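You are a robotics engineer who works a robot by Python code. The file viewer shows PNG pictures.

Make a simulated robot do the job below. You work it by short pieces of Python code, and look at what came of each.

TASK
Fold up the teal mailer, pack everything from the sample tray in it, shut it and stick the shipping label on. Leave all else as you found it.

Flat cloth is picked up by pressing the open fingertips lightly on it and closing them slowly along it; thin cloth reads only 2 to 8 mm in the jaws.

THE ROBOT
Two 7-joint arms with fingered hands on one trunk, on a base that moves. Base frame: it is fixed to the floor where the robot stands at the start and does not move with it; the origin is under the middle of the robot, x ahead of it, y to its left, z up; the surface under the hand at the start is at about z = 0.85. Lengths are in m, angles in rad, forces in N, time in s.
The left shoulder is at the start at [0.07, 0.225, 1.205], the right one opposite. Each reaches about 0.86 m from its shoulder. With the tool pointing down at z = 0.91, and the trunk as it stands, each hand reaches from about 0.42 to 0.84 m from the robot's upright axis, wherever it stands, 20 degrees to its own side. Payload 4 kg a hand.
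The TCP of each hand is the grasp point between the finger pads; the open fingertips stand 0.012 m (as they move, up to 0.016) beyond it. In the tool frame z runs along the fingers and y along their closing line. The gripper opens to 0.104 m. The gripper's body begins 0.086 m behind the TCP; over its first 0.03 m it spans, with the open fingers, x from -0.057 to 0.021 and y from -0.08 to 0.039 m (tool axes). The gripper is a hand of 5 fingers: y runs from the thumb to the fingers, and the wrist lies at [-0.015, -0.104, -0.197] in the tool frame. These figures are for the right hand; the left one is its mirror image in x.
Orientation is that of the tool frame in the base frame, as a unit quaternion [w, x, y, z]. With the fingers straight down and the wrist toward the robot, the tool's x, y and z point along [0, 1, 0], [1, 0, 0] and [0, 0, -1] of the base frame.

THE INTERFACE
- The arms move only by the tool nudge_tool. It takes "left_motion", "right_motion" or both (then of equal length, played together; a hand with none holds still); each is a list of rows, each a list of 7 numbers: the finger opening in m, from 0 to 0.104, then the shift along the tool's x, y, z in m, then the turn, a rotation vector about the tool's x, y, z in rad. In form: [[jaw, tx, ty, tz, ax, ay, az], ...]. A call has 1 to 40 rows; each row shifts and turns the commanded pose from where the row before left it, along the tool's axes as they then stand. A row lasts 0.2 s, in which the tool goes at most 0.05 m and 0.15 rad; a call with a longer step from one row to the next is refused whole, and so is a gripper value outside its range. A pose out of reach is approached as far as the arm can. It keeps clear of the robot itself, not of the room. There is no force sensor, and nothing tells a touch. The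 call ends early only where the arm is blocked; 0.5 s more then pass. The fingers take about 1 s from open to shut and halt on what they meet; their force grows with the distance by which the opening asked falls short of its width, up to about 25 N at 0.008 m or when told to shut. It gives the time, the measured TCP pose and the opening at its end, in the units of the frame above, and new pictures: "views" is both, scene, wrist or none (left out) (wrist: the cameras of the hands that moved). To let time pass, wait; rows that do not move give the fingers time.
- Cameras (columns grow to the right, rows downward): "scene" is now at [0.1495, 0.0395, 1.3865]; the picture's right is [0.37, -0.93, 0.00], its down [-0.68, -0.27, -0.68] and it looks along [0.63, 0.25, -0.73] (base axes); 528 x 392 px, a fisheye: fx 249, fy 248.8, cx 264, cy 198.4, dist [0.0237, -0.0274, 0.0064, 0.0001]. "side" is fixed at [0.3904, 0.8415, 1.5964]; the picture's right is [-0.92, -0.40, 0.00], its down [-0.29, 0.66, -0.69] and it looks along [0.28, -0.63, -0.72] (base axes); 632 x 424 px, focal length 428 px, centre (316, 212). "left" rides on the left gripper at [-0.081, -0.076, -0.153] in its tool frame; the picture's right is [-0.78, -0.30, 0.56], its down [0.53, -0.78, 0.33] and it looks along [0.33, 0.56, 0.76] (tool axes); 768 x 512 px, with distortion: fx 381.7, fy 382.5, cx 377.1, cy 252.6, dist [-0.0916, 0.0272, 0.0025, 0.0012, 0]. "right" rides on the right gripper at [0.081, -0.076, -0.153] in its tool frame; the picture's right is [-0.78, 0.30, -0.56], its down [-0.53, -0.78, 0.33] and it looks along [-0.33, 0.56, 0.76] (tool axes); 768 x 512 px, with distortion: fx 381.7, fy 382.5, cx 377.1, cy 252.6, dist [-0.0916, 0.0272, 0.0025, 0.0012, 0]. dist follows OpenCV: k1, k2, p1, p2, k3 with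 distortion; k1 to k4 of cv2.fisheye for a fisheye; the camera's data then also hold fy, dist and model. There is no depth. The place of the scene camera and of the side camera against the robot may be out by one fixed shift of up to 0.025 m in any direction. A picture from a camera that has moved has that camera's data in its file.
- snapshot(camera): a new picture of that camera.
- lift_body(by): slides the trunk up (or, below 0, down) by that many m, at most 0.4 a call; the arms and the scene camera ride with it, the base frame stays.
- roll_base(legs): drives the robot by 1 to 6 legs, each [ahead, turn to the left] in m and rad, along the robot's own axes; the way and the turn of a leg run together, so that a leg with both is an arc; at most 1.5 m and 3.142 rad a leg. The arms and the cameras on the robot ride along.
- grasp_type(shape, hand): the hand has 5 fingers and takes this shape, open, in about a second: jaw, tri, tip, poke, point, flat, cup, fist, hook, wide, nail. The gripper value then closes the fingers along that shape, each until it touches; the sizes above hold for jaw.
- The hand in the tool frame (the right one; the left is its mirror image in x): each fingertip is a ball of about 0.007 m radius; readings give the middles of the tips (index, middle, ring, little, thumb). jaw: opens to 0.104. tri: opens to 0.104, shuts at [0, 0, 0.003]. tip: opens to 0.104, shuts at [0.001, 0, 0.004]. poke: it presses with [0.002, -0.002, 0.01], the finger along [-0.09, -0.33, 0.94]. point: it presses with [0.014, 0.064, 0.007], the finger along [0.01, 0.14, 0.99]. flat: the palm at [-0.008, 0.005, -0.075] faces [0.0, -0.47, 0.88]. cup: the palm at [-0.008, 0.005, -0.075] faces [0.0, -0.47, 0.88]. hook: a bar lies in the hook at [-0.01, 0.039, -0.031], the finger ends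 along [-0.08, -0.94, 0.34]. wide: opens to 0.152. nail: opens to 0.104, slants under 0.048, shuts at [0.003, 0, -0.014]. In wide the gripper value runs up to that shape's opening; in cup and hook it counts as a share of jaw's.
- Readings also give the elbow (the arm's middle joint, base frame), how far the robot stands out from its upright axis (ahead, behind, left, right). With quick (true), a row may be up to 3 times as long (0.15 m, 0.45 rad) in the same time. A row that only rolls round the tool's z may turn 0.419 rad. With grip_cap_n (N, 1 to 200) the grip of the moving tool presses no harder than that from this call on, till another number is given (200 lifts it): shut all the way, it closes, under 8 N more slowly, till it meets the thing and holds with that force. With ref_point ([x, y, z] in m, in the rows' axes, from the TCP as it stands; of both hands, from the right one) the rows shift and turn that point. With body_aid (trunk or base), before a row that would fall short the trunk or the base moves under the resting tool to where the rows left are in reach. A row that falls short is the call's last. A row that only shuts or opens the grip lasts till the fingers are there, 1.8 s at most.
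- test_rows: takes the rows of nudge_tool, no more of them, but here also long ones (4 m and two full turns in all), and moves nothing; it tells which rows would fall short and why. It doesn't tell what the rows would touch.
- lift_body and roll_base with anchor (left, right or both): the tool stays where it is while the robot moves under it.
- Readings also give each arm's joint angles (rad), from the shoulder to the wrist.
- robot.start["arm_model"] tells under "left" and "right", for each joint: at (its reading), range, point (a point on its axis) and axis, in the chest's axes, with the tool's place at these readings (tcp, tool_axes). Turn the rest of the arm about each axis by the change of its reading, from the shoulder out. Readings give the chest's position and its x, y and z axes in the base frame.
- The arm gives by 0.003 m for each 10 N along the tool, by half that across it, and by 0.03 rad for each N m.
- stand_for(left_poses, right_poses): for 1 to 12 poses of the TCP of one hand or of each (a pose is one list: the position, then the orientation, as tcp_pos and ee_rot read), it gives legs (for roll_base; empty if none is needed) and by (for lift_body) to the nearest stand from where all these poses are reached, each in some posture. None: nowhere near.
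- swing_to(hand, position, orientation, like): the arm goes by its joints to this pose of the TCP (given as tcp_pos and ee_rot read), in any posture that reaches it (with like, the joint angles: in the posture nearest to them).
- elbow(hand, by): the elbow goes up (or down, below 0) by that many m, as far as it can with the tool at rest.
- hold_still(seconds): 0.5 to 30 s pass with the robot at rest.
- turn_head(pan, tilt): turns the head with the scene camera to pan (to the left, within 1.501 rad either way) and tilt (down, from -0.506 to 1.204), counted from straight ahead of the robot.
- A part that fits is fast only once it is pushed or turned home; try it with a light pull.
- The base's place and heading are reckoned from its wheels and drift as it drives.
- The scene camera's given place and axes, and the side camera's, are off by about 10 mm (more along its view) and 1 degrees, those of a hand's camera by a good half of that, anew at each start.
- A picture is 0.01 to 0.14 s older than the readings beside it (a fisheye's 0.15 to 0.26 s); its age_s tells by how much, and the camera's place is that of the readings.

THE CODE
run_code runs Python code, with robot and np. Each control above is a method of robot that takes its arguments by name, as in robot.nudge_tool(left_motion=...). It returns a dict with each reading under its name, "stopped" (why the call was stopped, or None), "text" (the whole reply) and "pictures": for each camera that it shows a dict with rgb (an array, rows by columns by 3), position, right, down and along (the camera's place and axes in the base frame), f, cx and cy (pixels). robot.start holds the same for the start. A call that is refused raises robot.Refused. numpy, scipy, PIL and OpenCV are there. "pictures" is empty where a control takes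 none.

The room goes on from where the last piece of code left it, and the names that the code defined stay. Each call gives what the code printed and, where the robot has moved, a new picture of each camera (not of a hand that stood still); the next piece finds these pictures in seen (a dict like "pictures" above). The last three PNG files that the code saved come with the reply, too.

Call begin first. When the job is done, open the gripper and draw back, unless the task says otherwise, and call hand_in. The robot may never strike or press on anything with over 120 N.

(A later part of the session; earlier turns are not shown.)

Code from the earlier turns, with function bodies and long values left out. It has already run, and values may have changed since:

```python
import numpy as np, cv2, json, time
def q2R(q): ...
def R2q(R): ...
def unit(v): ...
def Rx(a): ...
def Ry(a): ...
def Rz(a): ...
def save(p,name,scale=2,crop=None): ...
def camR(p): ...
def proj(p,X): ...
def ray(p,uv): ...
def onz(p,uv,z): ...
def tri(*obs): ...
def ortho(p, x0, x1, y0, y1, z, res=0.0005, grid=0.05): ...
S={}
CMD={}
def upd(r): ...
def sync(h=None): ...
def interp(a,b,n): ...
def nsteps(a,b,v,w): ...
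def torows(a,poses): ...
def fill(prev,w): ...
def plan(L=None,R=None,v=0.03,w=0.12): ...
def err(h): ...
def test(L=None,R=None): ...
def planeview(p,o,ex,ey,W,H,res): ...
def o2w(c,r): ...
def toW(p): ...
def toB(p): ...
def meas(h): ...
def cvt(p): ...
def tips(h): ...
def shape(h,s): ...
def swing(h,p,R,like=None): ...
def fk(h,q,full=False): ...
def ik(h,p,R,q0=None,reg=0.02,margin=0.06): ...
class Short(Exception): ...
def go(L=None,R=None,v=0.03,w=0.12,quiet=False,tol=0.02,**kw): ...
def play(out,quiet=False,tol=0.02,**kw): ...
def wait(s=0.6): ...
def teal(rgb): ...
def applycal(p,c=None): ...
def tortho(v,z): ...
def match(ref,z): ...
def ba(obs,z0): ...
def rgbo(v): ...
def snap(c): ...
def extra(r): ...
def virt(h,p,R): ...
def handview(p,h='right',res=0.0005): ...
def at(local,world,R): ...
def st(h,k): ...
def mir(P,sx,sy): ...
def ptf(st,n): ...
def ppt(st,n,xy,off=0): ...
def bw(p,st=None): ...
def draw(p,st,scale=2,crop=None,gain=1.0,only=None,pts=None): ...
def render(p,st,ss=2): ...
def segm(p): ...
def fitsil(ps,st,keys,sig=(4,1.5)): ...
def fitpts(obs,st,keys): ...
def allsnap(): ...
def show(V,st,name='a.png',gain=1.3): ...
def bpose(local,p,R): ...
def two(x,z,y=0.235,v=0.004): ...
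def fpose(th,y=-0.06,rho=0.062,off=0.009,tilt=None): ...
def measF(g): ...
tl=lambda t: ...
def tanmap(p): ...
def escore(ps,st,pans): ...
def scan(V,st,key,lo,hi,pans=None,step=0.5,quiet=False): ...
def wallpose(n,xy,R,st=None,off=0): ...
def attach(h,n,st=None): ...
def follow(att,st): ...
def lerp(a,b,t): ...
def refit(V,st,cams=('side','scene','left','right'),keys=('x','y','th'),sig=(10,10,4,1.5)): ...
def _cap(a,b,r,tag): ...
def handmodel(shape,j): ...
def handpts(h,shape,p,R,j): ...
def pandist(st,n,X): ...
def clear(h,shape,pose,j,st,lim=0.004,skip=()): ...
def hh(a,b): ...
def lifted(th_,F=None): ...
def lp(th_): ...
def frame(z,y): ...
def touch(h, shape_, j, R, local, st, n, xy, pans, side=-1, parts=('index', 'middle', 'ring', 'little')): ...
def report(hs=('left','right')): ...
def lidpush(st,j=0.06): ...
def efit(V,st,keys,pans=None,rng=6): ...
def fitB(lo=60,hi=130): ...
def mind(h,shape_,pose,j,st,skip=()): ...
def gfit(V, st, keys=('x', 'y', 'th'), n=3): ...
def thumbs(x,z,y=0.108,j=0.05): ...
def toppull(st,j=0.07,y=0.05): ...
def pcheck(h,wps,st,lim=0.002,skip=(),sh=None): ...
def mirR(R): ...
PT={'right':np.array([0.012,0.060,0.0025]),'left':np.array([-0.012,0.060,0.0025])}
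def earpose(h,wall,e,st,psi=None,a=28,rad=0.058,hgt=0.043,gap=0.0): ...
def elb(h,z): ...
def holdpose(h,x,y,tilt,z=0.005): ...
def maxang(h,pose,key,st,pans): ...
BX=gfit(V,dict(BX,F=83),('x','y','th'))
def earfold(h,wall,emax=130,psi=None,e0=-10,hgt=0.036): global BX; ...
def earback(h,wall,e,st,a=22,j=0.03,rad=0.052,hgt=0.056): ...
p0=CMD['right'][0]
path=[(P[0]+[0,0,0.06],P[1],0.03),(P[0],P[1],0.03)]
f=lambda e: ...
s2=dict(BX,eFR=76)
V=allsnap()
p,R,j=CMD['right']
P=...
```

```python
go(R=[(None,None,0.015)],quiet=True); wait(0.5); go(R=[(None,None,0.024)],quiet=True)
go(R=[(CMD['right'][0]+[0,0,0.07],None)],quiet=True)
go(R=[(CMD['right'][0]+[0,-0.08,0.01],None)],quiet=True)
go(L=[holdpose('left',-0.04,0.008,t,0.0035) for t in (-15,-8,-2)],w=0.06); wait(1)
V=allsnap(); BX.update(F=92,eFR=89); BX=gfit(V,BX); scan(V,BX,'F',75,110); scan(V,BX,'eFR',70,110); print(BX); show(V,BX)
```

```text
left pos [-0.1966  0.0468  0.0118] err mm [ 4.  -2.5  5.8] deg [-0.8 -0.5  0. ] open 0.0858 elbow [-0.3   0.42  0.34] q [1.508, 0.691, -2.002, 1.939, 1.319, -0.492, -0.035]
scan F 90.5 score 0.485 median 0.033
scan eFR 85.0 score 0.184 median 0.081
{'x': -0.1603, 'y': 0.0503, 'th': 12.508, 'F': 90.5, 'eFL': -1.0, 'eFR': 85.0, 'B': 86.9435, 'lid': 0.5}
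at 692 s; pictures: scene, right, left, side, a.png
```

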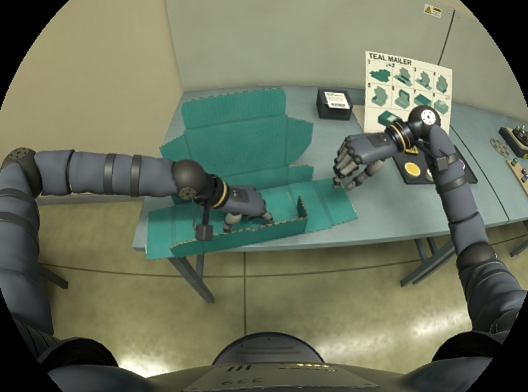

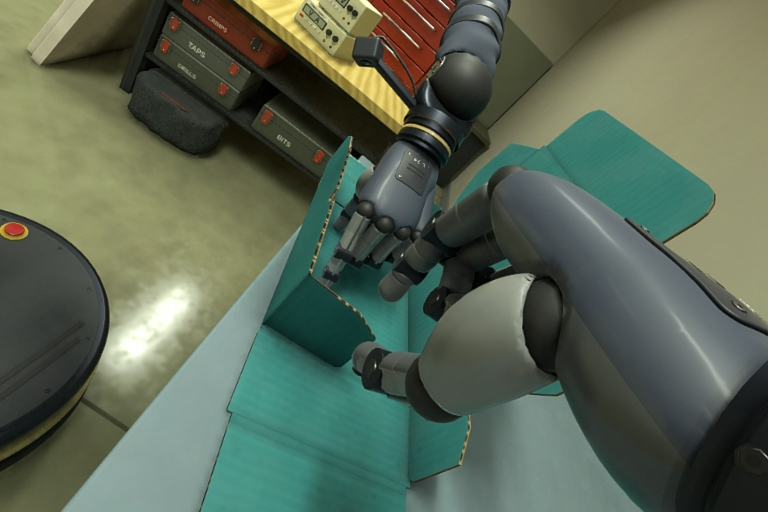

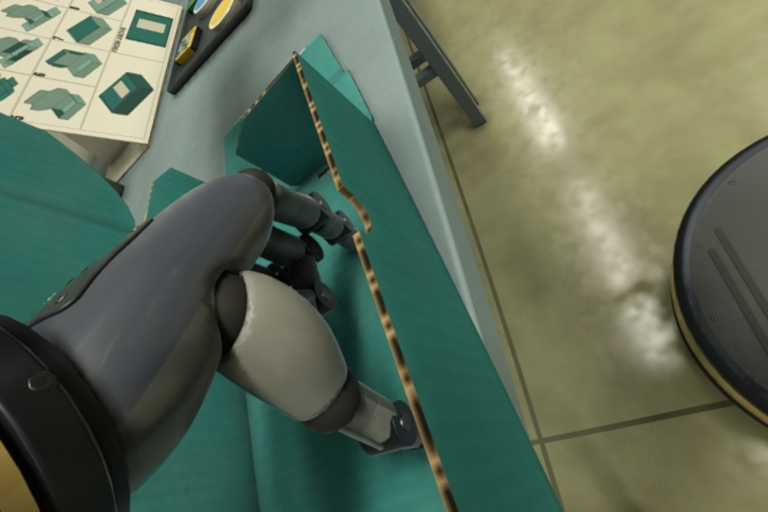

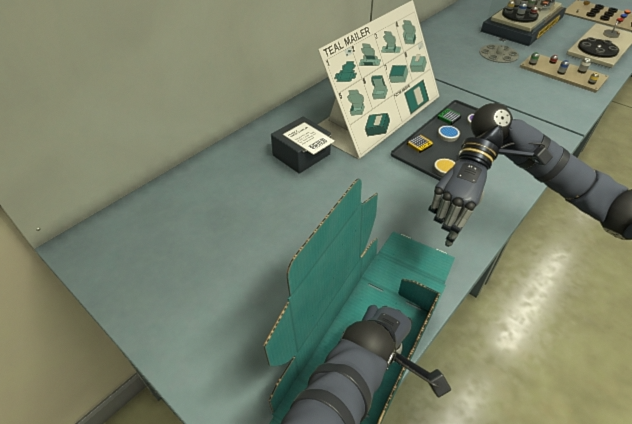

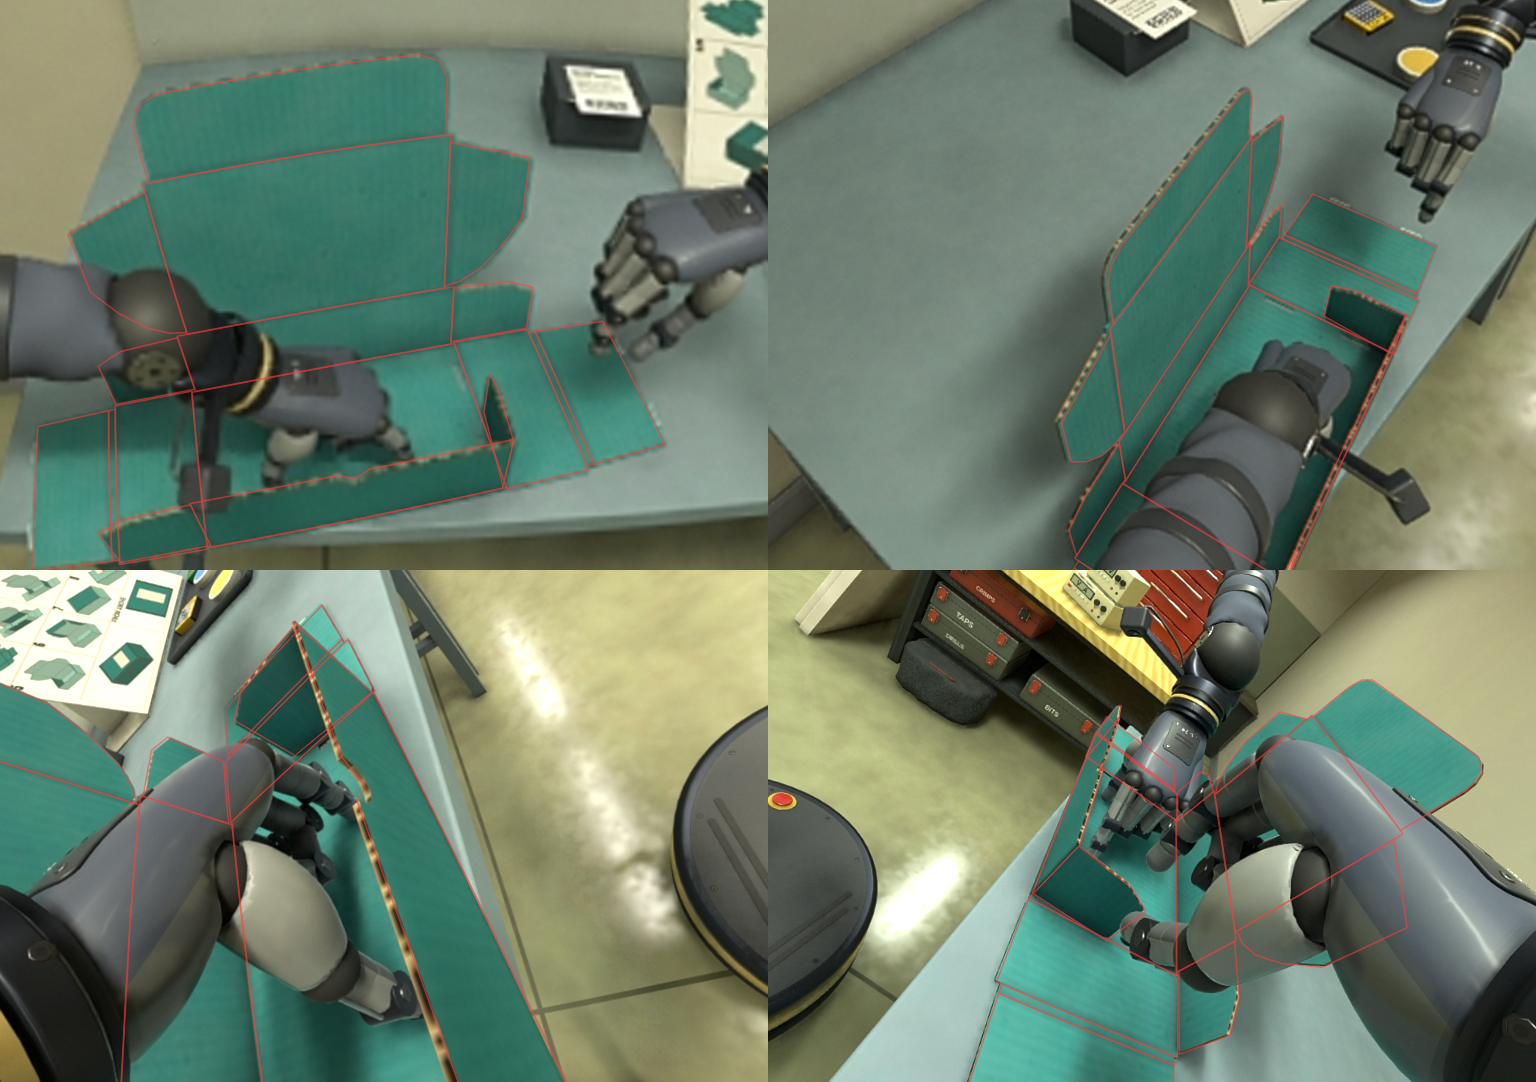

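```python
Pl=holdpose('left',0.005,0.012,0,0.0035)
go(L=[(CMD['left'][0]+[0,0,0.022],None),(Pl[0]+[0,0,0.022],Pl[1])],quiet=True)
go(L=[Pl],v=0.008,quiet=True)
shape('right','point')
go(L=[holdpose('left',0.005,0.012,t,0.0035) for t in (4,8)],w=0.04); wait(0.5)
V=allsnap(); BX=gfit(V,dict(BX,B=82,eBR=0)); scan(V,BX,'B',65,95); print(BX); show(V,BX)
for psiend in (-35,-25,-15):
  ps=lambda e:np.interp(e,[0,60,130],[15,-5,psiend])
  for e in (-10,0,30,60,90,110,122):
    P,s2=earpose('right','B',e,BX,hgt=0.036,psi=ps(e))
    print(psiend,e,clear('right','point',P,0.096,s2,0.004),hh(('tip',)+tuple(meas('left')[:2])+(0.087,),('point',)+P+(0.096,)))
```

```text
left pos [-0.1564  0.061   0.011 ] err mm [ 1.3 -2.1  5. ] deg [ 0.1 -0.4  0.1] open 0.097 elbow [-0.29  0.41  0.32] q [1.447, 0.66, -1.885, 1.658, 1.911, -0.648, -0.56]
Traceback (most recent call last):
  File "code78", line 6, in <module>
    V=allsnap(); BX=gfit(V,dict(BX,B=82,eBR=0)); scan(V,BX,'B',65,95); print(BX); show(V,BX)
                                                 ~~~~^^^^^^^^^^^^^^^^
KeyError: 'B'
at 700 s; pictures: scene, right, left, side
```

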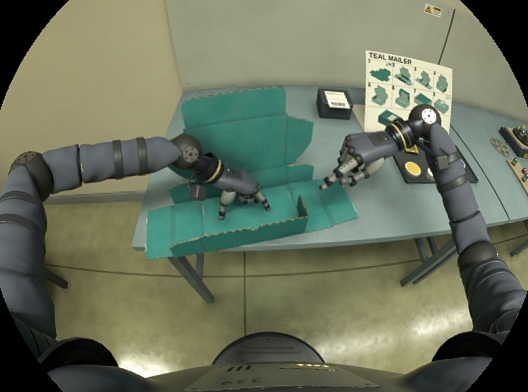

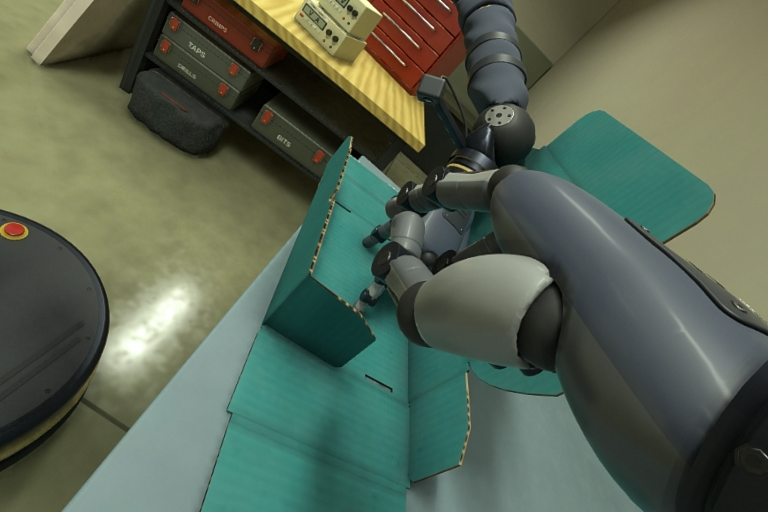

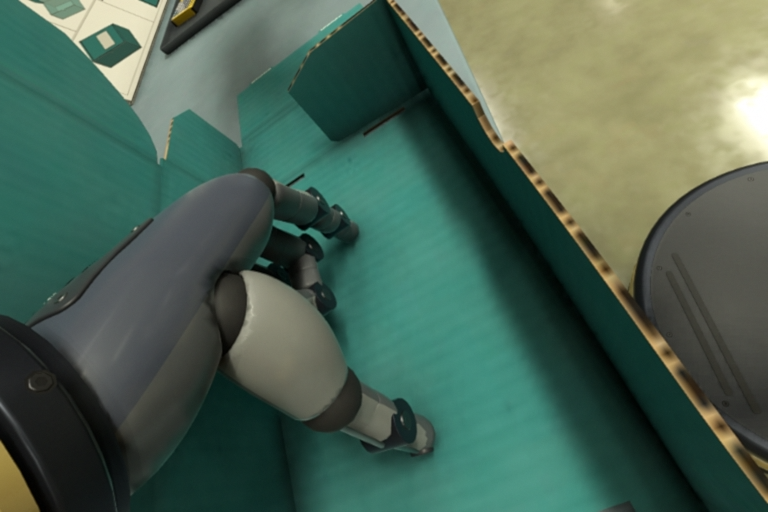

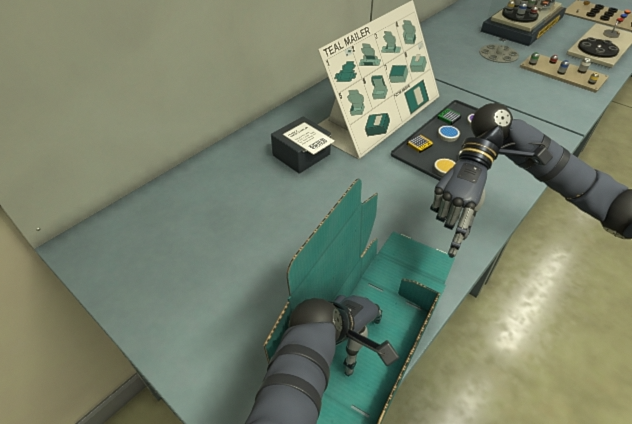

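```python
BX=gfit(V,dict(BX,B=85,eBR=0),['x','y','th','B']); print(BX)
scan(V,BX,'B',65,95,pans=['eBR','eBL','dR','tuck']); print(BX); show(V,BX)
for psiend in (-35,-25,-15):
  ps=lambda e:np.interp(e,[0,60,130],[15,-5,psiend])
  for e in (-10,0,30,60,90,110,122):
    P,s2=earpose('right','B',e,BX,hgt=0.036,psi=ps(e))
    print(psiend,e,clear('right','point',P,0.096,s2,0.004),hh(('tip',)+tuple(meas('left')[:2])+(0.097,),('point',)+P+(0.096,)))
```

```text
{'x': -0.159, 'y': 0.0498, 'th': 12.4818, 'F': 90.5, 'eFL': -1.0, 'eFR': 85.0, 'B': 87.3065, 'lid': 0.5, 'eBR': 0}
scan B 88.5 score 0.036 median 0.012
{'x': -0.159, 'y': 0.0498, 'th': 12.4818, 'F': 90.5, 'eFL': -1.0, 'eFR': 85.0, 'B': 88.5, 'lid': 0.5, 'eBR': 0}
-35 -10 ['index-eBR -1', 'indextip-eBR -0'] little/indextip 144
-35 0 ['index-eBR 1', 'indextip-eBR -0'] little/indextip 143
-35 30 ['index-eBR 3', 'indextip-eBR -0'] index/indextip 129
-35 60 ['indextip-eBR -1'] index/indextip 104
-35 90 ['indextip-eBR -1'] index/indextip 75
-35 110 ['indextip-eBR -1'] index/indextip 56
-35 122 ['thumb-eFR -1', 'thumbtip-eFR -5', 'indextip-eBR -1'] index/indextip 46
-25 -10 ['index-eBR -1', 'indextip-eBR -0'] little/indextip 144
-25 0 ['index-eBR 1', 'indextip-eBR -0'] little/indextip 143
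-25 30 ['index-eBR 3', 'indextip-eBR -0'] index/indextip 129
-25 60 ['indextip-eBR -1'] index/indextip 104
-25 90 ['indextip-eBR -1'] index/indextip 75
-25 110 ['indextip-eBR -1'] index/indextip 56
-25 122 ['thumb-eFR 4', 'thumbtip-eFR 1', 'indextip-eBR -1'] index/indextip 46
-15 -10 ['index-eBR -1', 'indextip-eBR -0'] little/indextip 144
-15 0 ['index-eBR 1', 'indextip-eBR -0'] little/indextip 143
-15 30 ['index-eBR 3', 'indextip-eBR -0'] index/indextip 129
-15 60 ['indextip-eBR -1'] index/indextip 104
-15 90 ['indextip-eBR -1'] index/indextip 75
-15 110 ['indextip-eBR -1'] index/indextip 56
-15 122 ['indextip-eBR -1'] index/indextip 46
at 700 s; pictures: a.png
```

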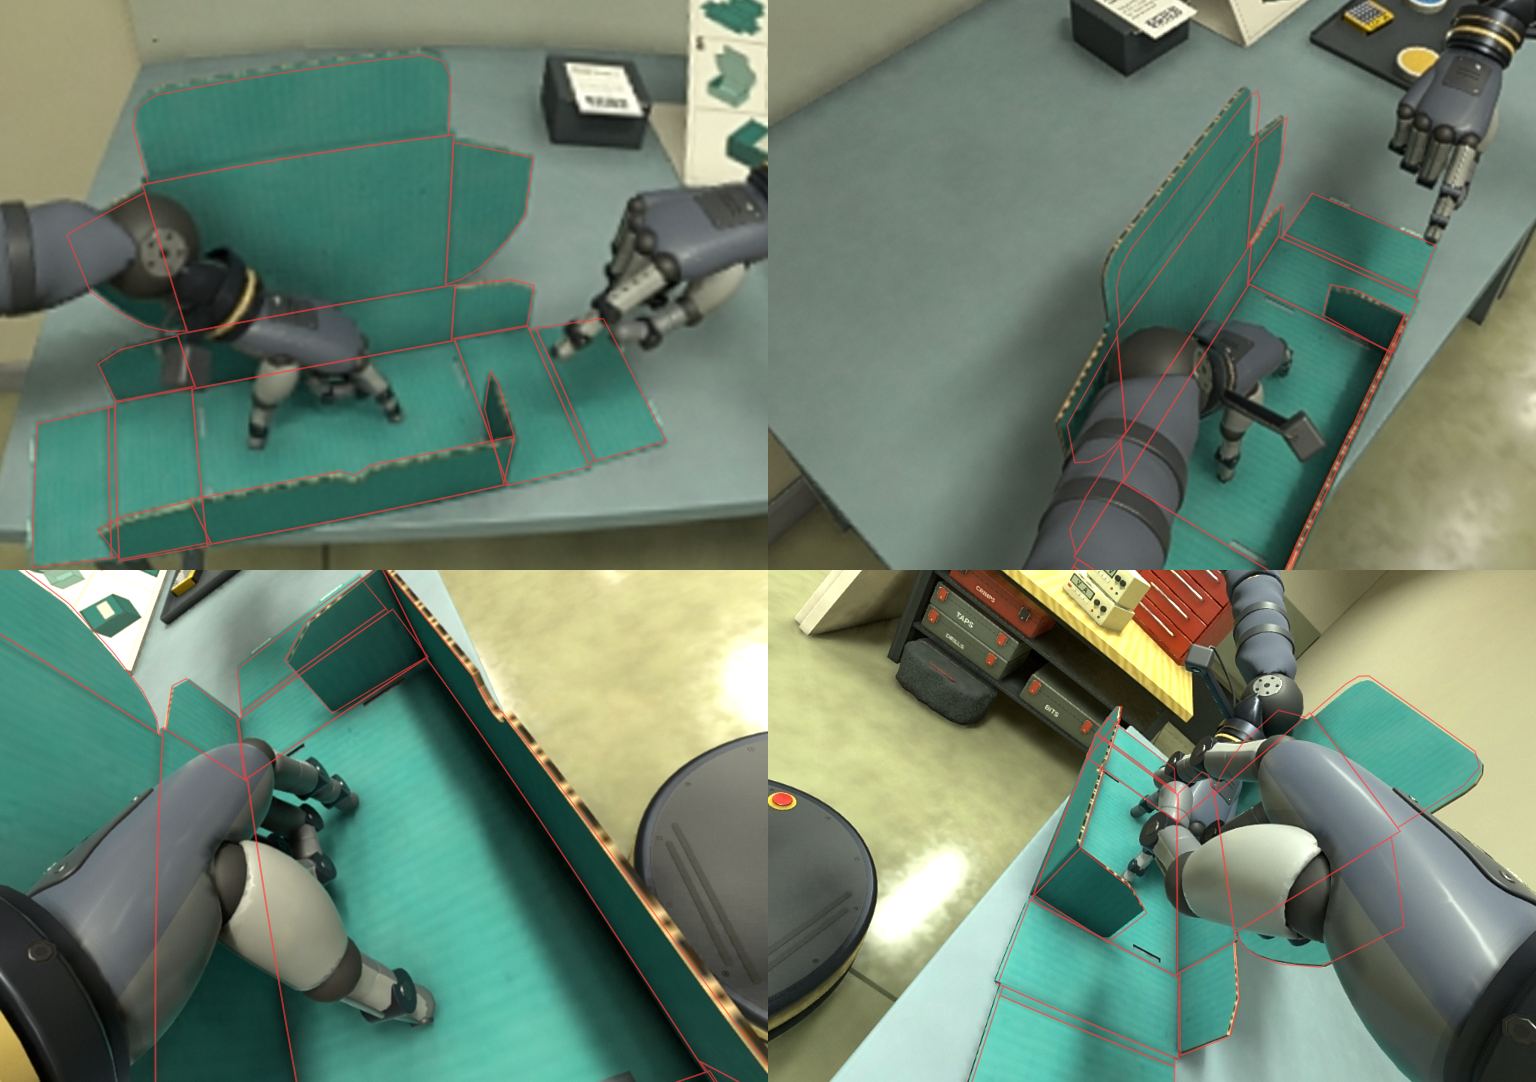

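```python
go(L=[holdpose('left',0.005,0.012,t,0.0035) for t in (11,14)],w=0.04); wait(0.5)
V=allsnap(); BX.update(x=-0.1601,y=0.0502,B=84); s=gfit(V,BX,['x','y','th','B']); print(s)
show(V,s)
```

```text
left pos [-0.1533  0.0603  0.0117] err mm [ 2.8 -2.4  5.8] deg [-0.5 -0.2 -0.3] open 0.0863 elbow [-0.3   0.41  0.3 ] q [1.391, 0.637, -1.808, 1.553, 2.056, -0.763, -0.668]
{'x': -0.1592, 'y': 0.0494, 'th': 12.5175, 'F': 90.5, 'eFL': -1.0, 'eFR': 85.0, 'B': 82.0356, 'lid': 0.5, 'eBR': 0}
at 704 s; pictures: scene, left, side, a.png
```

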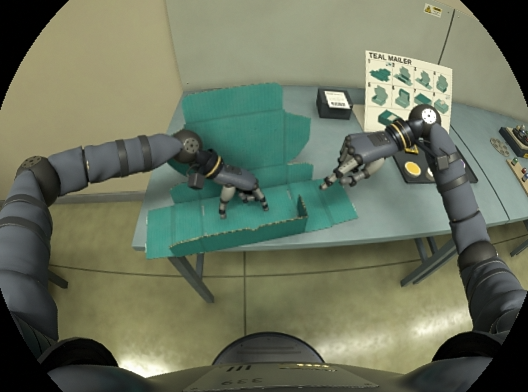

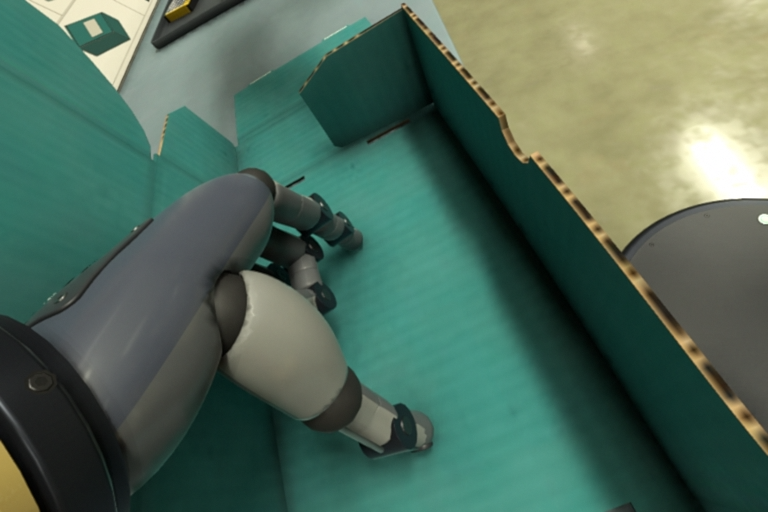

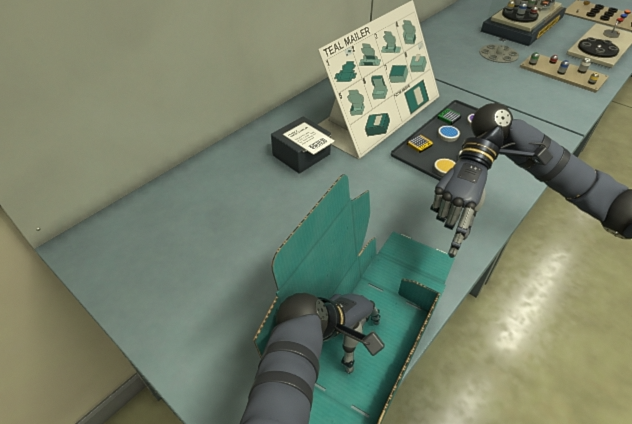

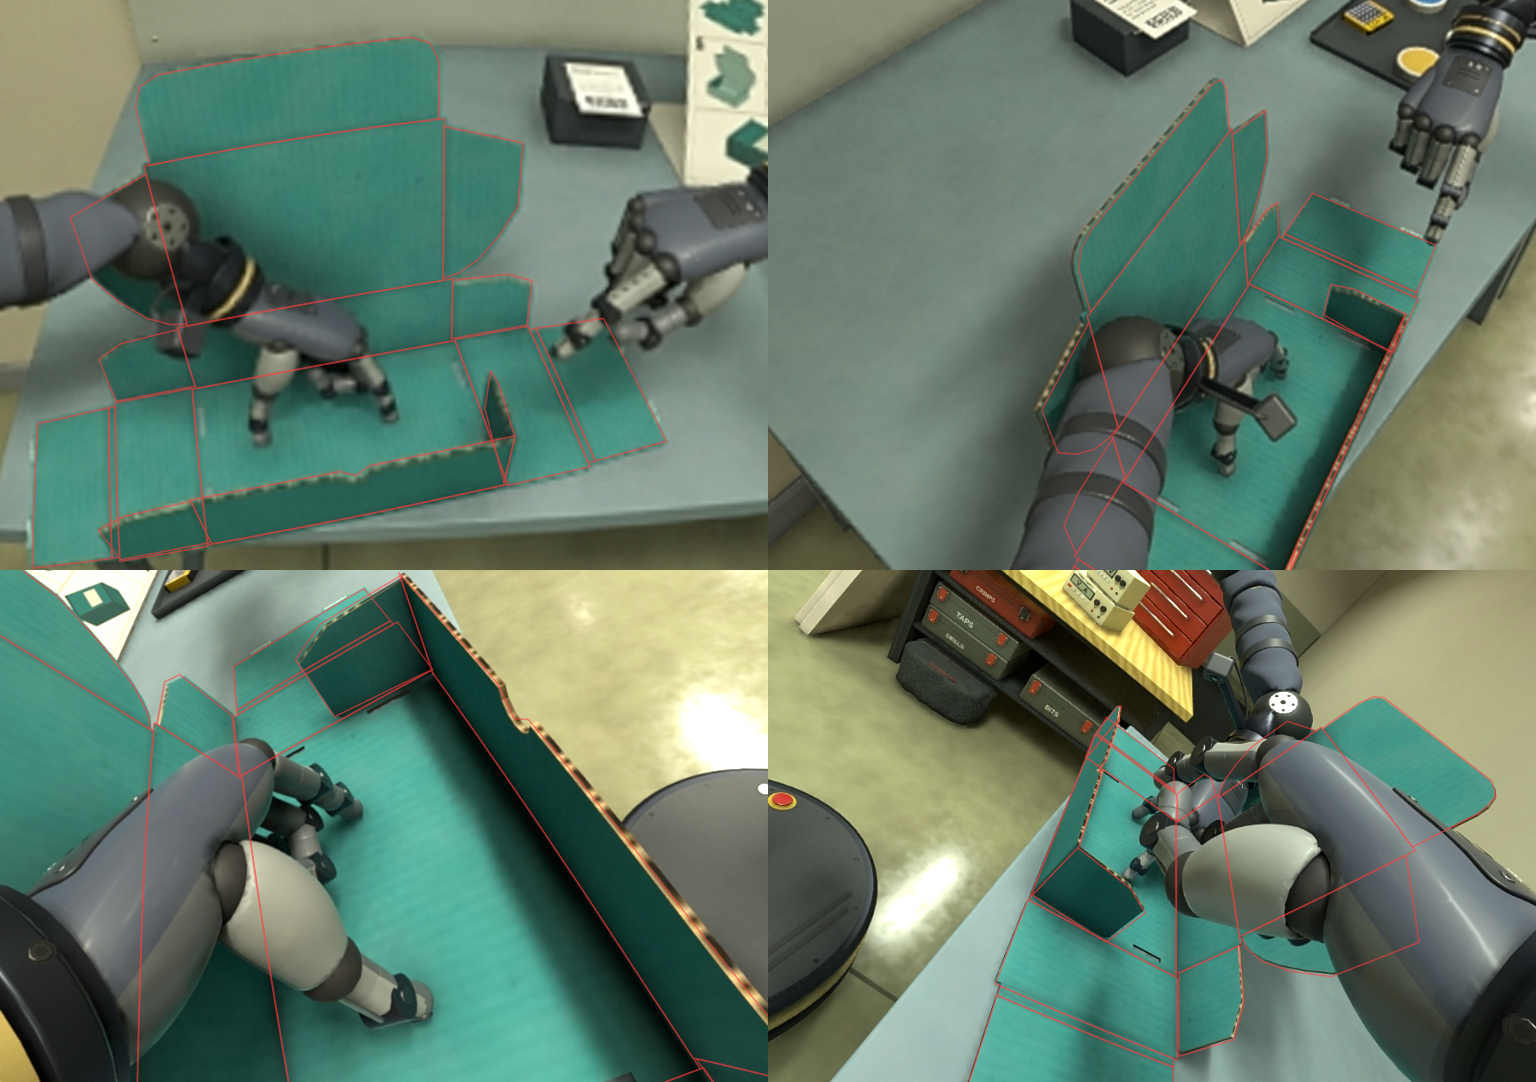

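```python
BX=s
ps=lambda e:np.interp(e,[0,60,130],[20,0,-18])
P0=earpose('right','B',-12,BX,hgt=0.036,psi=ps(-12))[0]
out=Rz(BX['th'])@np.array([0,-1,0])
print(P0[0], P0[0]+P0[1]@np.array([-0.015,-0.104,-0.197]))
path=[(CMD['right'][0]+out*0.03,None),(P0[0]+out*0.06+[0,0,0.05],P0[1])]
print(pcheck('right',path,BX,lim=0.008))
print(pcheck('right',path+[(P0[0]+out*0.05,P0[1]),P0],BX,lim=0.004))
q=np.array(S['right_joints']) if 'right_joints' in S else None
print([k for k in S.keys()])
for e in (-12,60,120):
    P=earpose('right','B',e,BX,hgt=0.036,psi=ps(e))[0]
    print(ik('right',P[0],P[1]))
```

```text
[ 0.0198 -0.1377  0.0098] [ 0.1316 -0.285   0.1349]
{}
{}
['stopped', 't', 'left_tcp_pos', 'left_ee_rot', 'left_opening', 'left_shape', 'left_fingertips', 'left_joint angles', 'left_elbow', 'right_tcp_pos', 'right_ee_rot', 'right_opening', 'right_shape', 'right_fingertips', 'right_joint angles', 'right_elbow', 'trunk travel left (down, up)', 'robot x, y, heading', 'stands out', 'chest position', 'chest axes', 'head pan, tilt', 'arm_model', "right joints allow a turn about the tool's z of", "left joints allow a turn about the tool's z of", 'left hand out of reach, approached as far as the arm can', 'right hand out of reach, approached as far as the arm can']
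(array([ 1.2282,  0.1229, -0.6283,  0.1261,  1.5544, -1.7432, -2.1499]), np.float64(0.047546135477487456), np.float64(15.108971195273895))
(array([ 0.9115,  0.3373, -0.5327,  0.7042,  1.7355, -1.6976, -1.7031]), np.float64(6.330187541813318e-05), np.float64(0.019578269191508787))
(array([ 0.5893,  0.4331, -0.4616,  1.316 ,  1.6788, -1.3363, -1.2944]), np.float64(9.876374762563425e-06), np.float64(0.0012526560318992163))
at 704 s; pictures: none, as the robot has not moved
```

```python
print(S['stands out'],S['trunk travel left (down, up)'])
for psi in (10,5,0,-5,-10):
  for a in (28,20,10):
    P,s2=earpose('right','B',-12,BX,hgt=0.036,psi=psi,a=a)
    r=ik('right',P[0],P[1])
    print(psi,a,np.round(r[0],2),round(r[1],4),round(r[2],1),clear('right','point',P,0.096,dict(BX,eBR=0),0.006))
```

```text
[0.58, 0.27, 0.48, 0.493] [-0.705, 0.235]
10 28 [ 1.21  0.15 -0.63  0.13  1.64 -1.69 -2.07] 0.0333 10.6 []
10 20 [ 1.25  0.14 -0.71  0.13  1.6  -1.67 -2.05] 0.0255 8.2 []
10 10 [ 1.3   0.11 -0.84  0.13  1.59 -1.65 -2.01] 0.0161 5.1 []
5 28 [ 1.19  0.17 -0.61  0.13  1.66 -1.67 -2.03] 0.0258 8.2 []
5 20 [ 1.24  0.15 -0.67  0.13  1.6  -1.65 -2.  ] 0.0184 5.9 []
5 10 [ 1.29  0.12 -0.76  0.13  1.53 -1.63 -1.95] 0.0097 3.1 []
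0 28 [ 1.18  0.18 -0.6   0.13  1.69 -1.65 -1.99] 0.0181 5.8 []
0 20 [ 1.23  0.16 -0.65  0.13  1.61 -1.63 -1.95] 0.0111 3.6 []
0 10 [ 1.27  0.13 -0.73  0.14  1.53 -1.61 -1.89] 0.0031 1.0 []
-5 28 [ 1.17  0.19 -0.58  0.13  1.7  -1.62 -1.96] 0.0101 3.2 ['index-eBR 6']
-5 20 [ 1.21  0.17 -0.63  0.14  1.62 -1.61 -1.91] 0.0036 1.1 ['index-eBR 6']
-5 10 [ 1.15  0.24 -0.69  0.46  1.54 -1.58 -1.68] 0.0001 0.0 ['index-eBR 6', 'thumbtip-eBR 6']
-10 28 [ 1.15  0.2  -0.55  0.15  1.7  -1.6  -1.91] 0.002 0.6 ['index-eBR 4']
-10 20 [ 1.06  0.28 -0.59  0.47  1.64 -1.55 -1.7 ] 0.0001 0.0 ['index-eBR 4']
-10 10 [ 1.05  0.31 -0.66  0.68  1.53 -1.52 -1.52] 0.0001 0.0 ['index-eBR 5', 'thumbtip-eBR 3']
at 704 s; pictures: none, as the robot has not moved
```

```python
old=[CMD['left'][0].copy(),CMD['left'][1].copy(),CMD['left'][2]]
r=robot.roll_base(legs=[[0.06,0]],anchor='left'); print(r['stopped']); upd(r); print(r['text'][:600])
report(); sync(); report(); print(old[0],CMD['left'][0])
V=allsnap(); s=gfit(V,BX,['x','y','th','B']); print(s); show(V,s)
```

```text
None
t: 707.8
left_tcp_pos: [0.4408, 0.4694, 0.8617]
left_ee_rot: [-0.005, 0.99, -0.067, -0.121]
left_opening: 0.0861
left_shape: tip
left_fingertips: [[-0.001, 0.0512, 0.0041], [0.0089, -0.0033, -0.0473], [0.025, -0.007, -0.0552], [0.0369, -0.0085, -0.0622], [-0.0003, -0.0569, 0.0008]]
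left_joint angles: [1.421, 0.723, -1.897, 1.794, 1.911, -0.641, -0.494]
left_elbow: [0.4773, 0.846, 1.1695]
right_tcp_pos: [0.4004, 0.2529, 0.9913]
right_ee_rot: [0.013, 0.062, 0.979, 0.191]
right_opening: 0.0002
right_shape: point
right_fingertips: [[0.014, 0.062, -0.0004], [-0.0092, -0.0082, -0.0569], [-0.025, -0.
left pos [-0.1536  0.0608  0.0117] err mm [ 2.5 -2.   5.8] deg [-0.3 -0.2 -0.2] open 0.0861 elbow [-0.25  0.43  0.32] q [1.421, 0.723, -1.897, 1.794, 1.911, -0.641, -0.494]
right pos [-0.1175 -0.1565  0.1413] err mm [58.2 -2.4 -0. ] deg [ 0.1 -0.1  0.3] open 0.0002 elbow [-0.34 -0.41  0.16] q [0.67, 0.635, -0.403, 1.632, 1.852, -1.658, -1.112]
left pos [-0.1536  0.0608  0.0117] err mm [0. 0. 0.] deg [0. 0. 0.] open 0.0861 elbow [-0.25  0.43  0.32] q [1.421, 0.723, -1.897, 1.794, 1.911, -0.641, -0.494]
right pos [-0.1175 -0.1565  0.1413] err mm [0. 0. 0.] deg [0. 0. 0.] open 0.0002 elbow [-0.34 -0.41  0.16] q [0.67, 0.635, -0.403, 1.632, 1.852, -1.658, -1.112]
[-0.1561  0.0627  0.0059] [-0.1536  0.0608  0.0117]
{'x': -0.1603, 'y': 0.0491, 'th': 12.5549, 'F': 90.5, 'eFL': -1.0, 'eFR': 85.0, 'B': 81.641, 'lid': 0.5, 'eBR': 0}
at 708 s; pictures: scene, right, side, a.png
```

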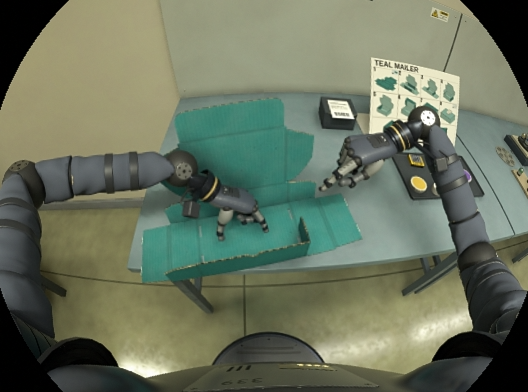

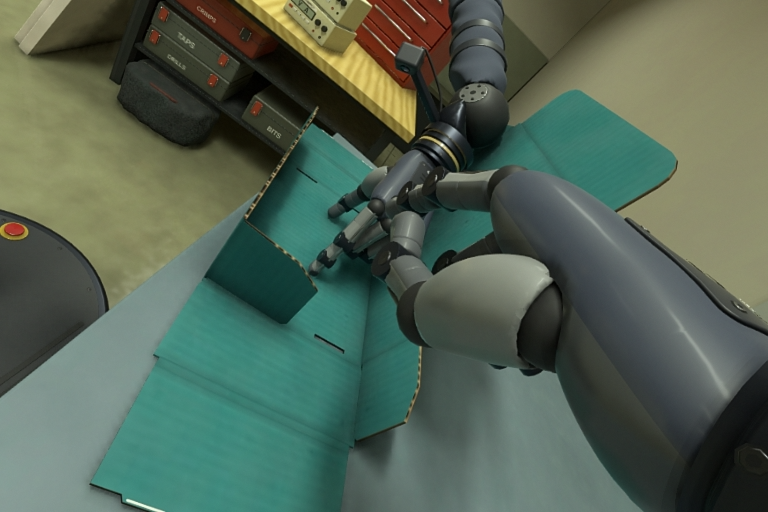

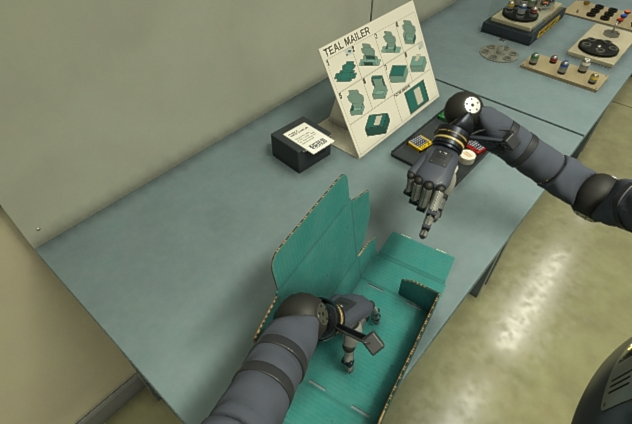

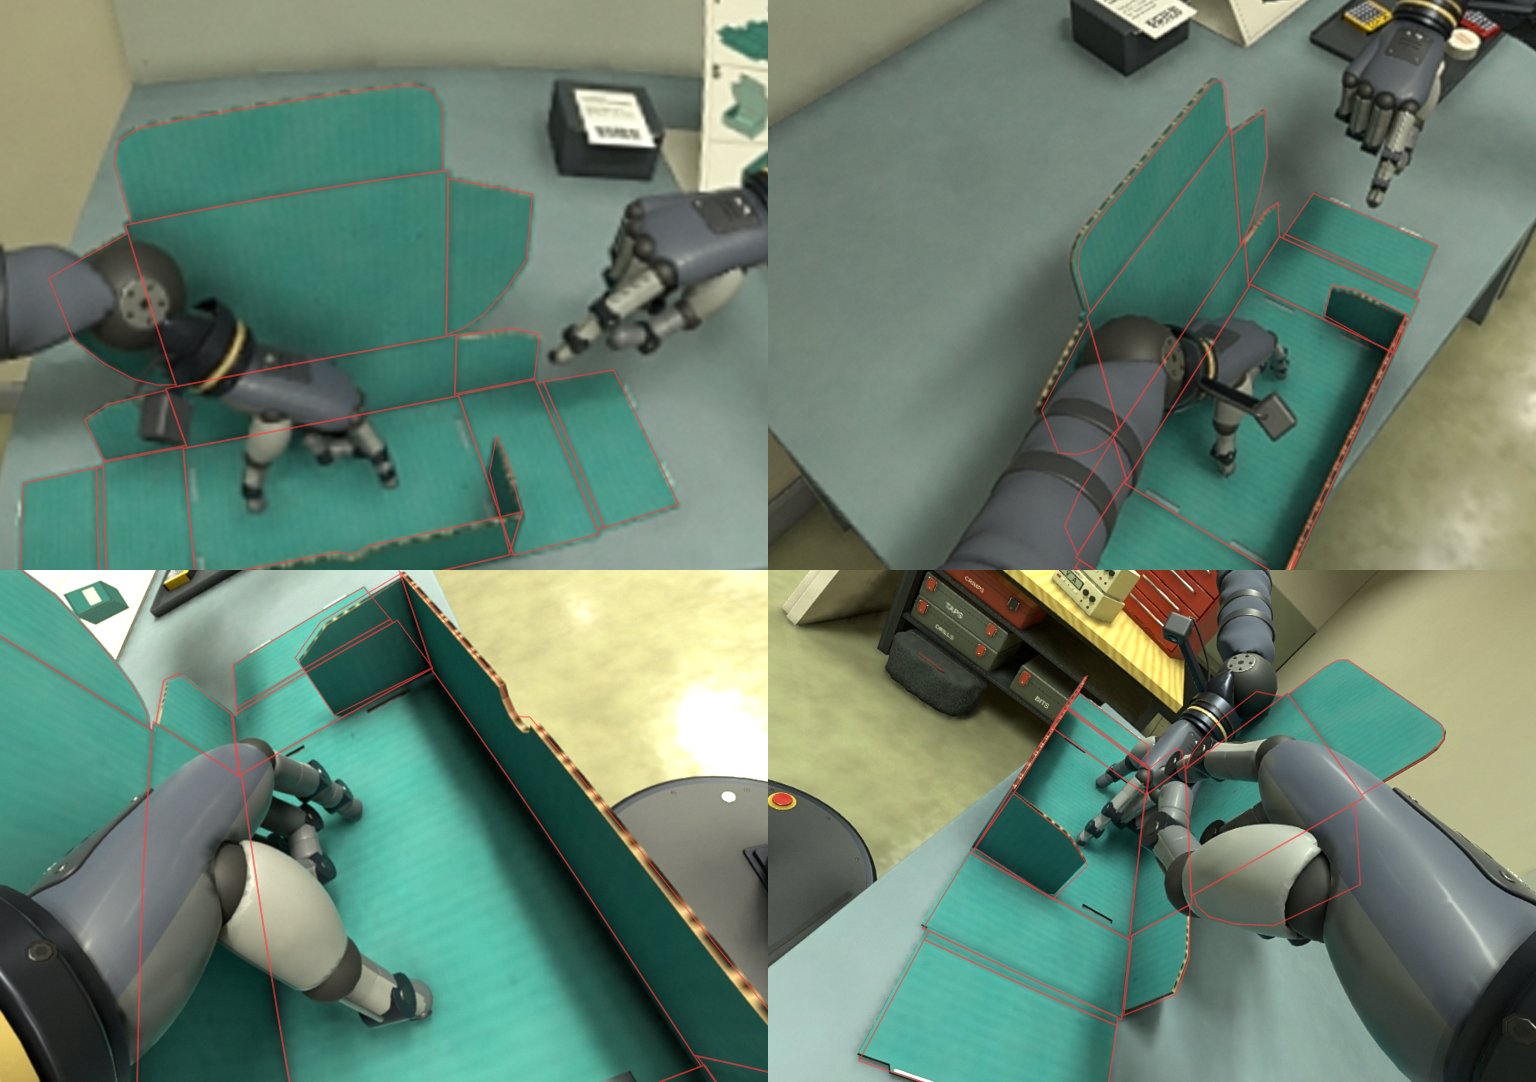

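```python
CMD['left']=old; BX=s
ps=lambda e:np.interp(e,[0,60,130],[5,-5,-18])
for e in (-12,60,120):
    P=earpose('right','B',e,BX,hgt=0.036,psi=ps(e))[0]
    r=ik('right',P[0],P[1]); print(np.round(r[0],2),r[1],r[2]); assert r[1]<0.002
P0=earpose('right','B',-10,BX,hgt=0.036,psi=ps(-10))[0]
path=[(CMD['right'][0]+out*0.05,None),(P0[0]+out*0.06+[0,0,0.05],P0[1])]
w_=pcheck('right',path,BX,lim=0.008); print(w_); assert not w_
go(R=path)
V=earfold('right','B',emax=120,psi=ps); print(BX); show(V,BX)
```

```text
[ 1.13  0.18 -0.6   0.17  1.67 -1.79 -2.02] 0.001262324941909546 0.39627528710141546
[ 0.6   0.5  -0.45  1.24  1.78 -1.55 -1.46] 1.36248598581498e-05 0.0038318419073263984
[ 0.39  0.52 -0.42  1.6   1.66 -1.27 -1.2 ] 5.440477387629682e-06 0.0033975083113094136
{}
NOTE: ['right hand out of reach, approached as far as the arm can: row 7 (row 7: the arm is stretched; short by 0.009 m and 0.0 rad)']
right pos [ 0.0131 -0.2066  0.0649] err mm [-5.8 -0.3  5. ] deg [-0.4 -0.2 -0.3] open 0.0002 elbow [-0.21 -0.3   0.27] q [1.223, 0.271, -0.55, 0.147, 1.616, -1.915, -2.009]
Traceback (most recent call last):
  File "code84", line 9, in <module>
    go(R=path)
    ~~^^^^^^^^
Short: None
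at 712 s; pictures: scene, right, left, side
```

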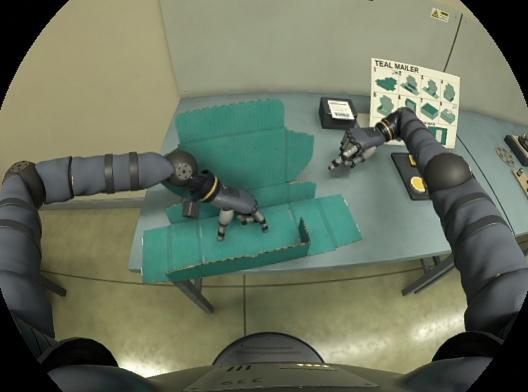

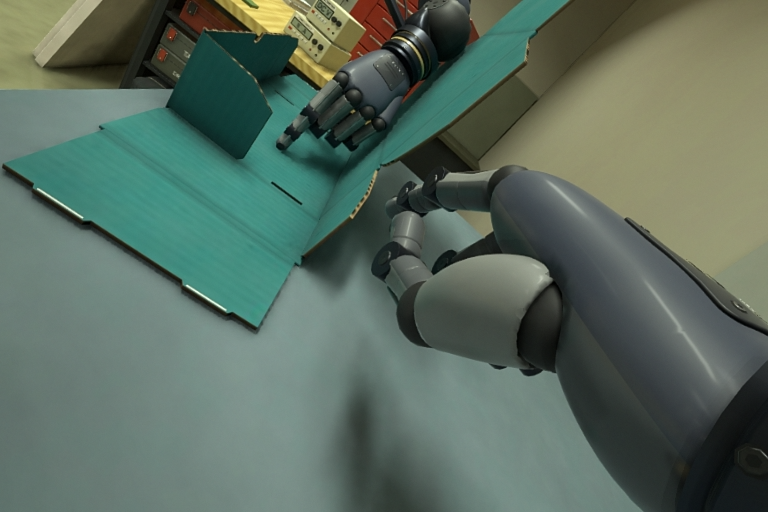

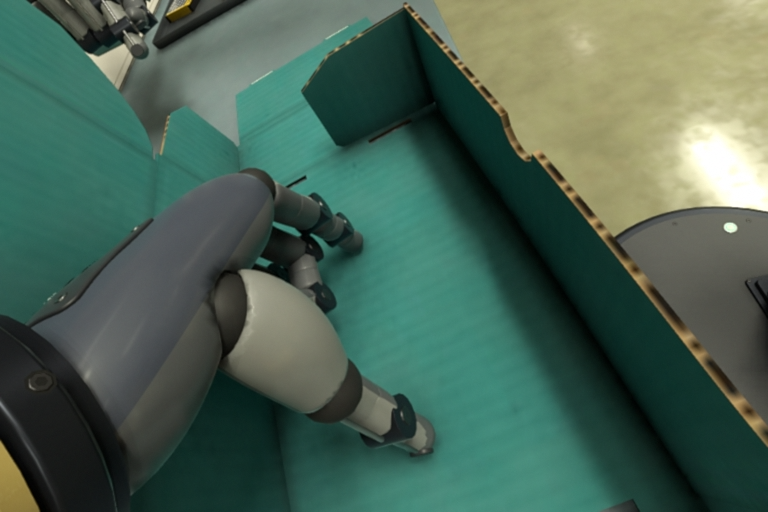

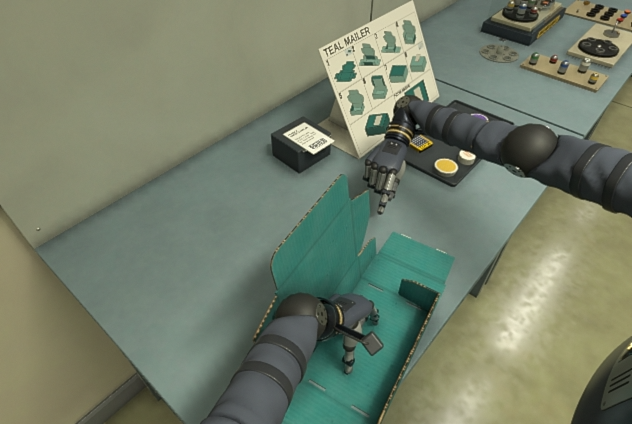

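```python
ps=lambda e:np.interp(e,[0,60,130],[-8,-8,-18])
P0=earpose('right','B',-10,BX,hgt=0.036,psi=ps(-10))[0]
print(P0[0],CMD['right'][0])
for P in [(P0[0]+out*0.06+[0,0,0.05],P0[1]),(P0[0]+out*0.05,P0[1]),P0]:
    r=ik('right',P[0],P[1]); print(np.round(r[0],2),r[1],r[2])
path=[(P0[0]+out*0.06+[0,0,0.05],P0[1])]
w_=pcheck('right',path,BX,lim=0.008); print(w_); assert not w_
go(R=path); wait(); report()
```

```text
[-0.0056 -0.1528  0.0099] [ 0.0131 -0.2066  0.0649]
[ 0.89  0.44 -0.4   0.78  1.72 -1.72 -1.61] 4.231955369341415e-05 0.013816973059627322
[ 0.88  0.4  -0.42  0.65  1.69 -1.68 -1.74] 4.208270224473085e-05 0.014279758500231138
[ 0.78  0.37 -0.42  0.86  1.68 -1.6  -1.61] 4.135547391987091e-05 0.014508335216516429
{}
right pos [ 0.0077 -0.2097  0.0603] err mm [0.3 1.7 0.4] deg [ 0.3 -0.1 -0.4] open 0.0002 elbow [-0.27 -0.37  0.19] q [0.888, 0.475, -0.45, 0.812, 1.78, -1.691, -1.597]
left pos [-0.1536  0.0622  0.014 ] err mm [ 2.5 -0.6  8.1] deg [-0.6 -0.2 -0.2] open 0.0894 elbow [-0.25  0.43  0.32] q [1.419, 0.726, -1.894, 1.796, 1.911, -0.641, -0.496]
right pos [ 0.008  -0.2096  0.0602] err mm [0.6 1.8 0.3] deg [ 0.4 -0.3 -0.3] open 0.0002 elbow [-0.27 -0.37  0.19] q [0.89, 0.475, -0.45, 0.81, 1.78, -1.691, -1.597]
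at 716 s; pictures: scene, right, side
```

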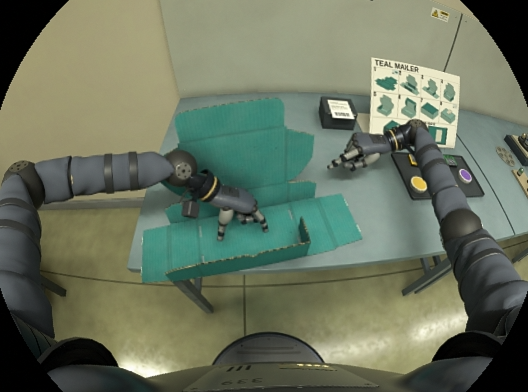

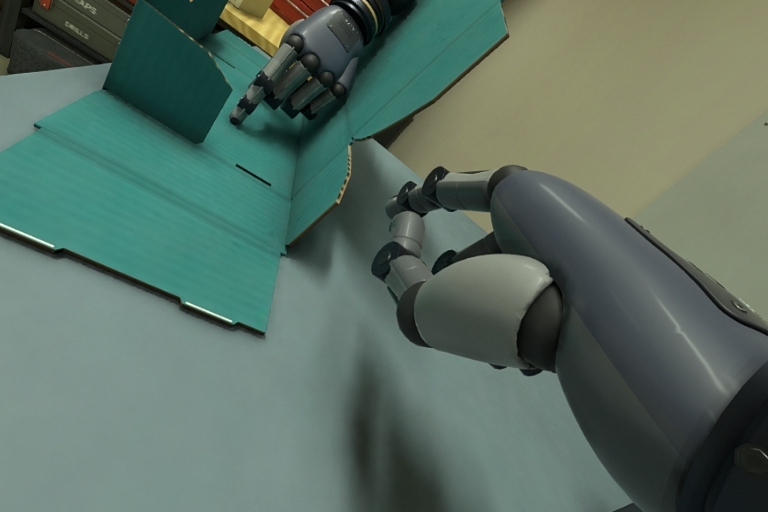

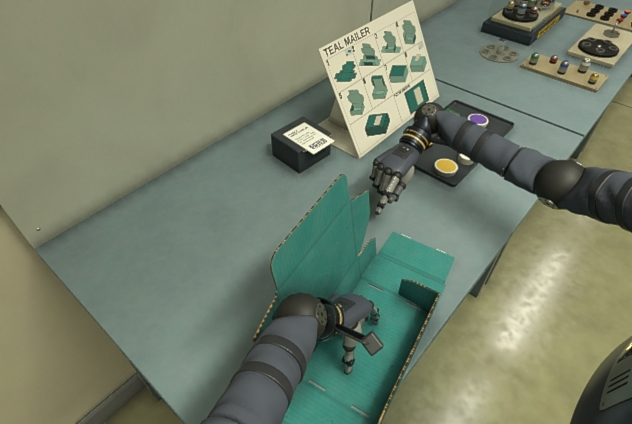

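```python
print(tips('right'),PT, CMD['right'][2])
CMD['left'][0]=np.array([-0.1536,0.0608,0.0117])
go(L=[holdpose('left',0.005,0.012,14,0.0035)],R=[(None,None,0.104)],v=0.004); wait(0.6); report()
print(S['right_fingertips'])
V=allsnap(); s=gfit(V,BX,['x','y','th','B']); print(s)
```

```text
[[-0.0102 -0.1564  0.0899]
 [ 0.0195 -0.243   0.1064]
 [ 0.0356 -0.2471  0.1113]
 [ 0.048  -0.2469  0.115 ]
 [-0.0111 -0.1964  0.099 ]] {'right': array([0.012 , 0.06  , 0.0025]), 'left': array([-0.012 ,  0.06  ,  0.0025])} 0.104
left pos [-0.155   0.0598  0.0115] err mm [ 2.5 -2.2  5.6] deg [-1.  -0.7 -0. ] open 0.0905 elbow [-0.25  0.43  0.32] q [1.414, 0.733, -1.892, 1.805, 1.901, -0.627, -0.49]
right pos [ 0.0077 -0.2097  0.0603] err mm [0.3 1.7 0.4] deg [ 0.4 -0.3 -0.3] open 0.0002 elbow [-0.27 -0.37  0.19] q [0.89, 0.473, -0.45, 0.808, 1.78, -1.691, -1.599]
left pos [-0.155   0.0604  0.0112] err mm [ 2.4 -1.7  5.3] deg [-0.9 -0.7  0.1] open 0.0909 elbow [-0.25  0.43  0.32] q [1.415, 0.735, -1.894, 1.806, 1.897, -0.627, -0.489]
right pos [ 0.0077 -0.2094  0.0602] err mm [0.3 1.9 0.3] deg [ 0.4 -0.3 -0.3] open 0.0002 elbow [-0.27 -0.37  0.19] q [0.89, 0.473, -0.45, 0.808, 1.78, -1.691, -1.597]
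[[0.014, 0.062, -0.0004], [-0.0092, -0.0082, -0.0569], [-0.025, -0.0106, -0.0636], [-0.0374, -0.0095, -0.0672], [0.0179, 0.0313, -0.0273]]
{'x': -0.1599, 'y': 0.0493, 'th': 12.5151, 'F': 90.5, 'eFL': -1.0, 'eFR': 85.0, 'B': 81.4591, 'lid': 0.5, 'eBR': 0}
at 720 s; pictures: scene, side
```

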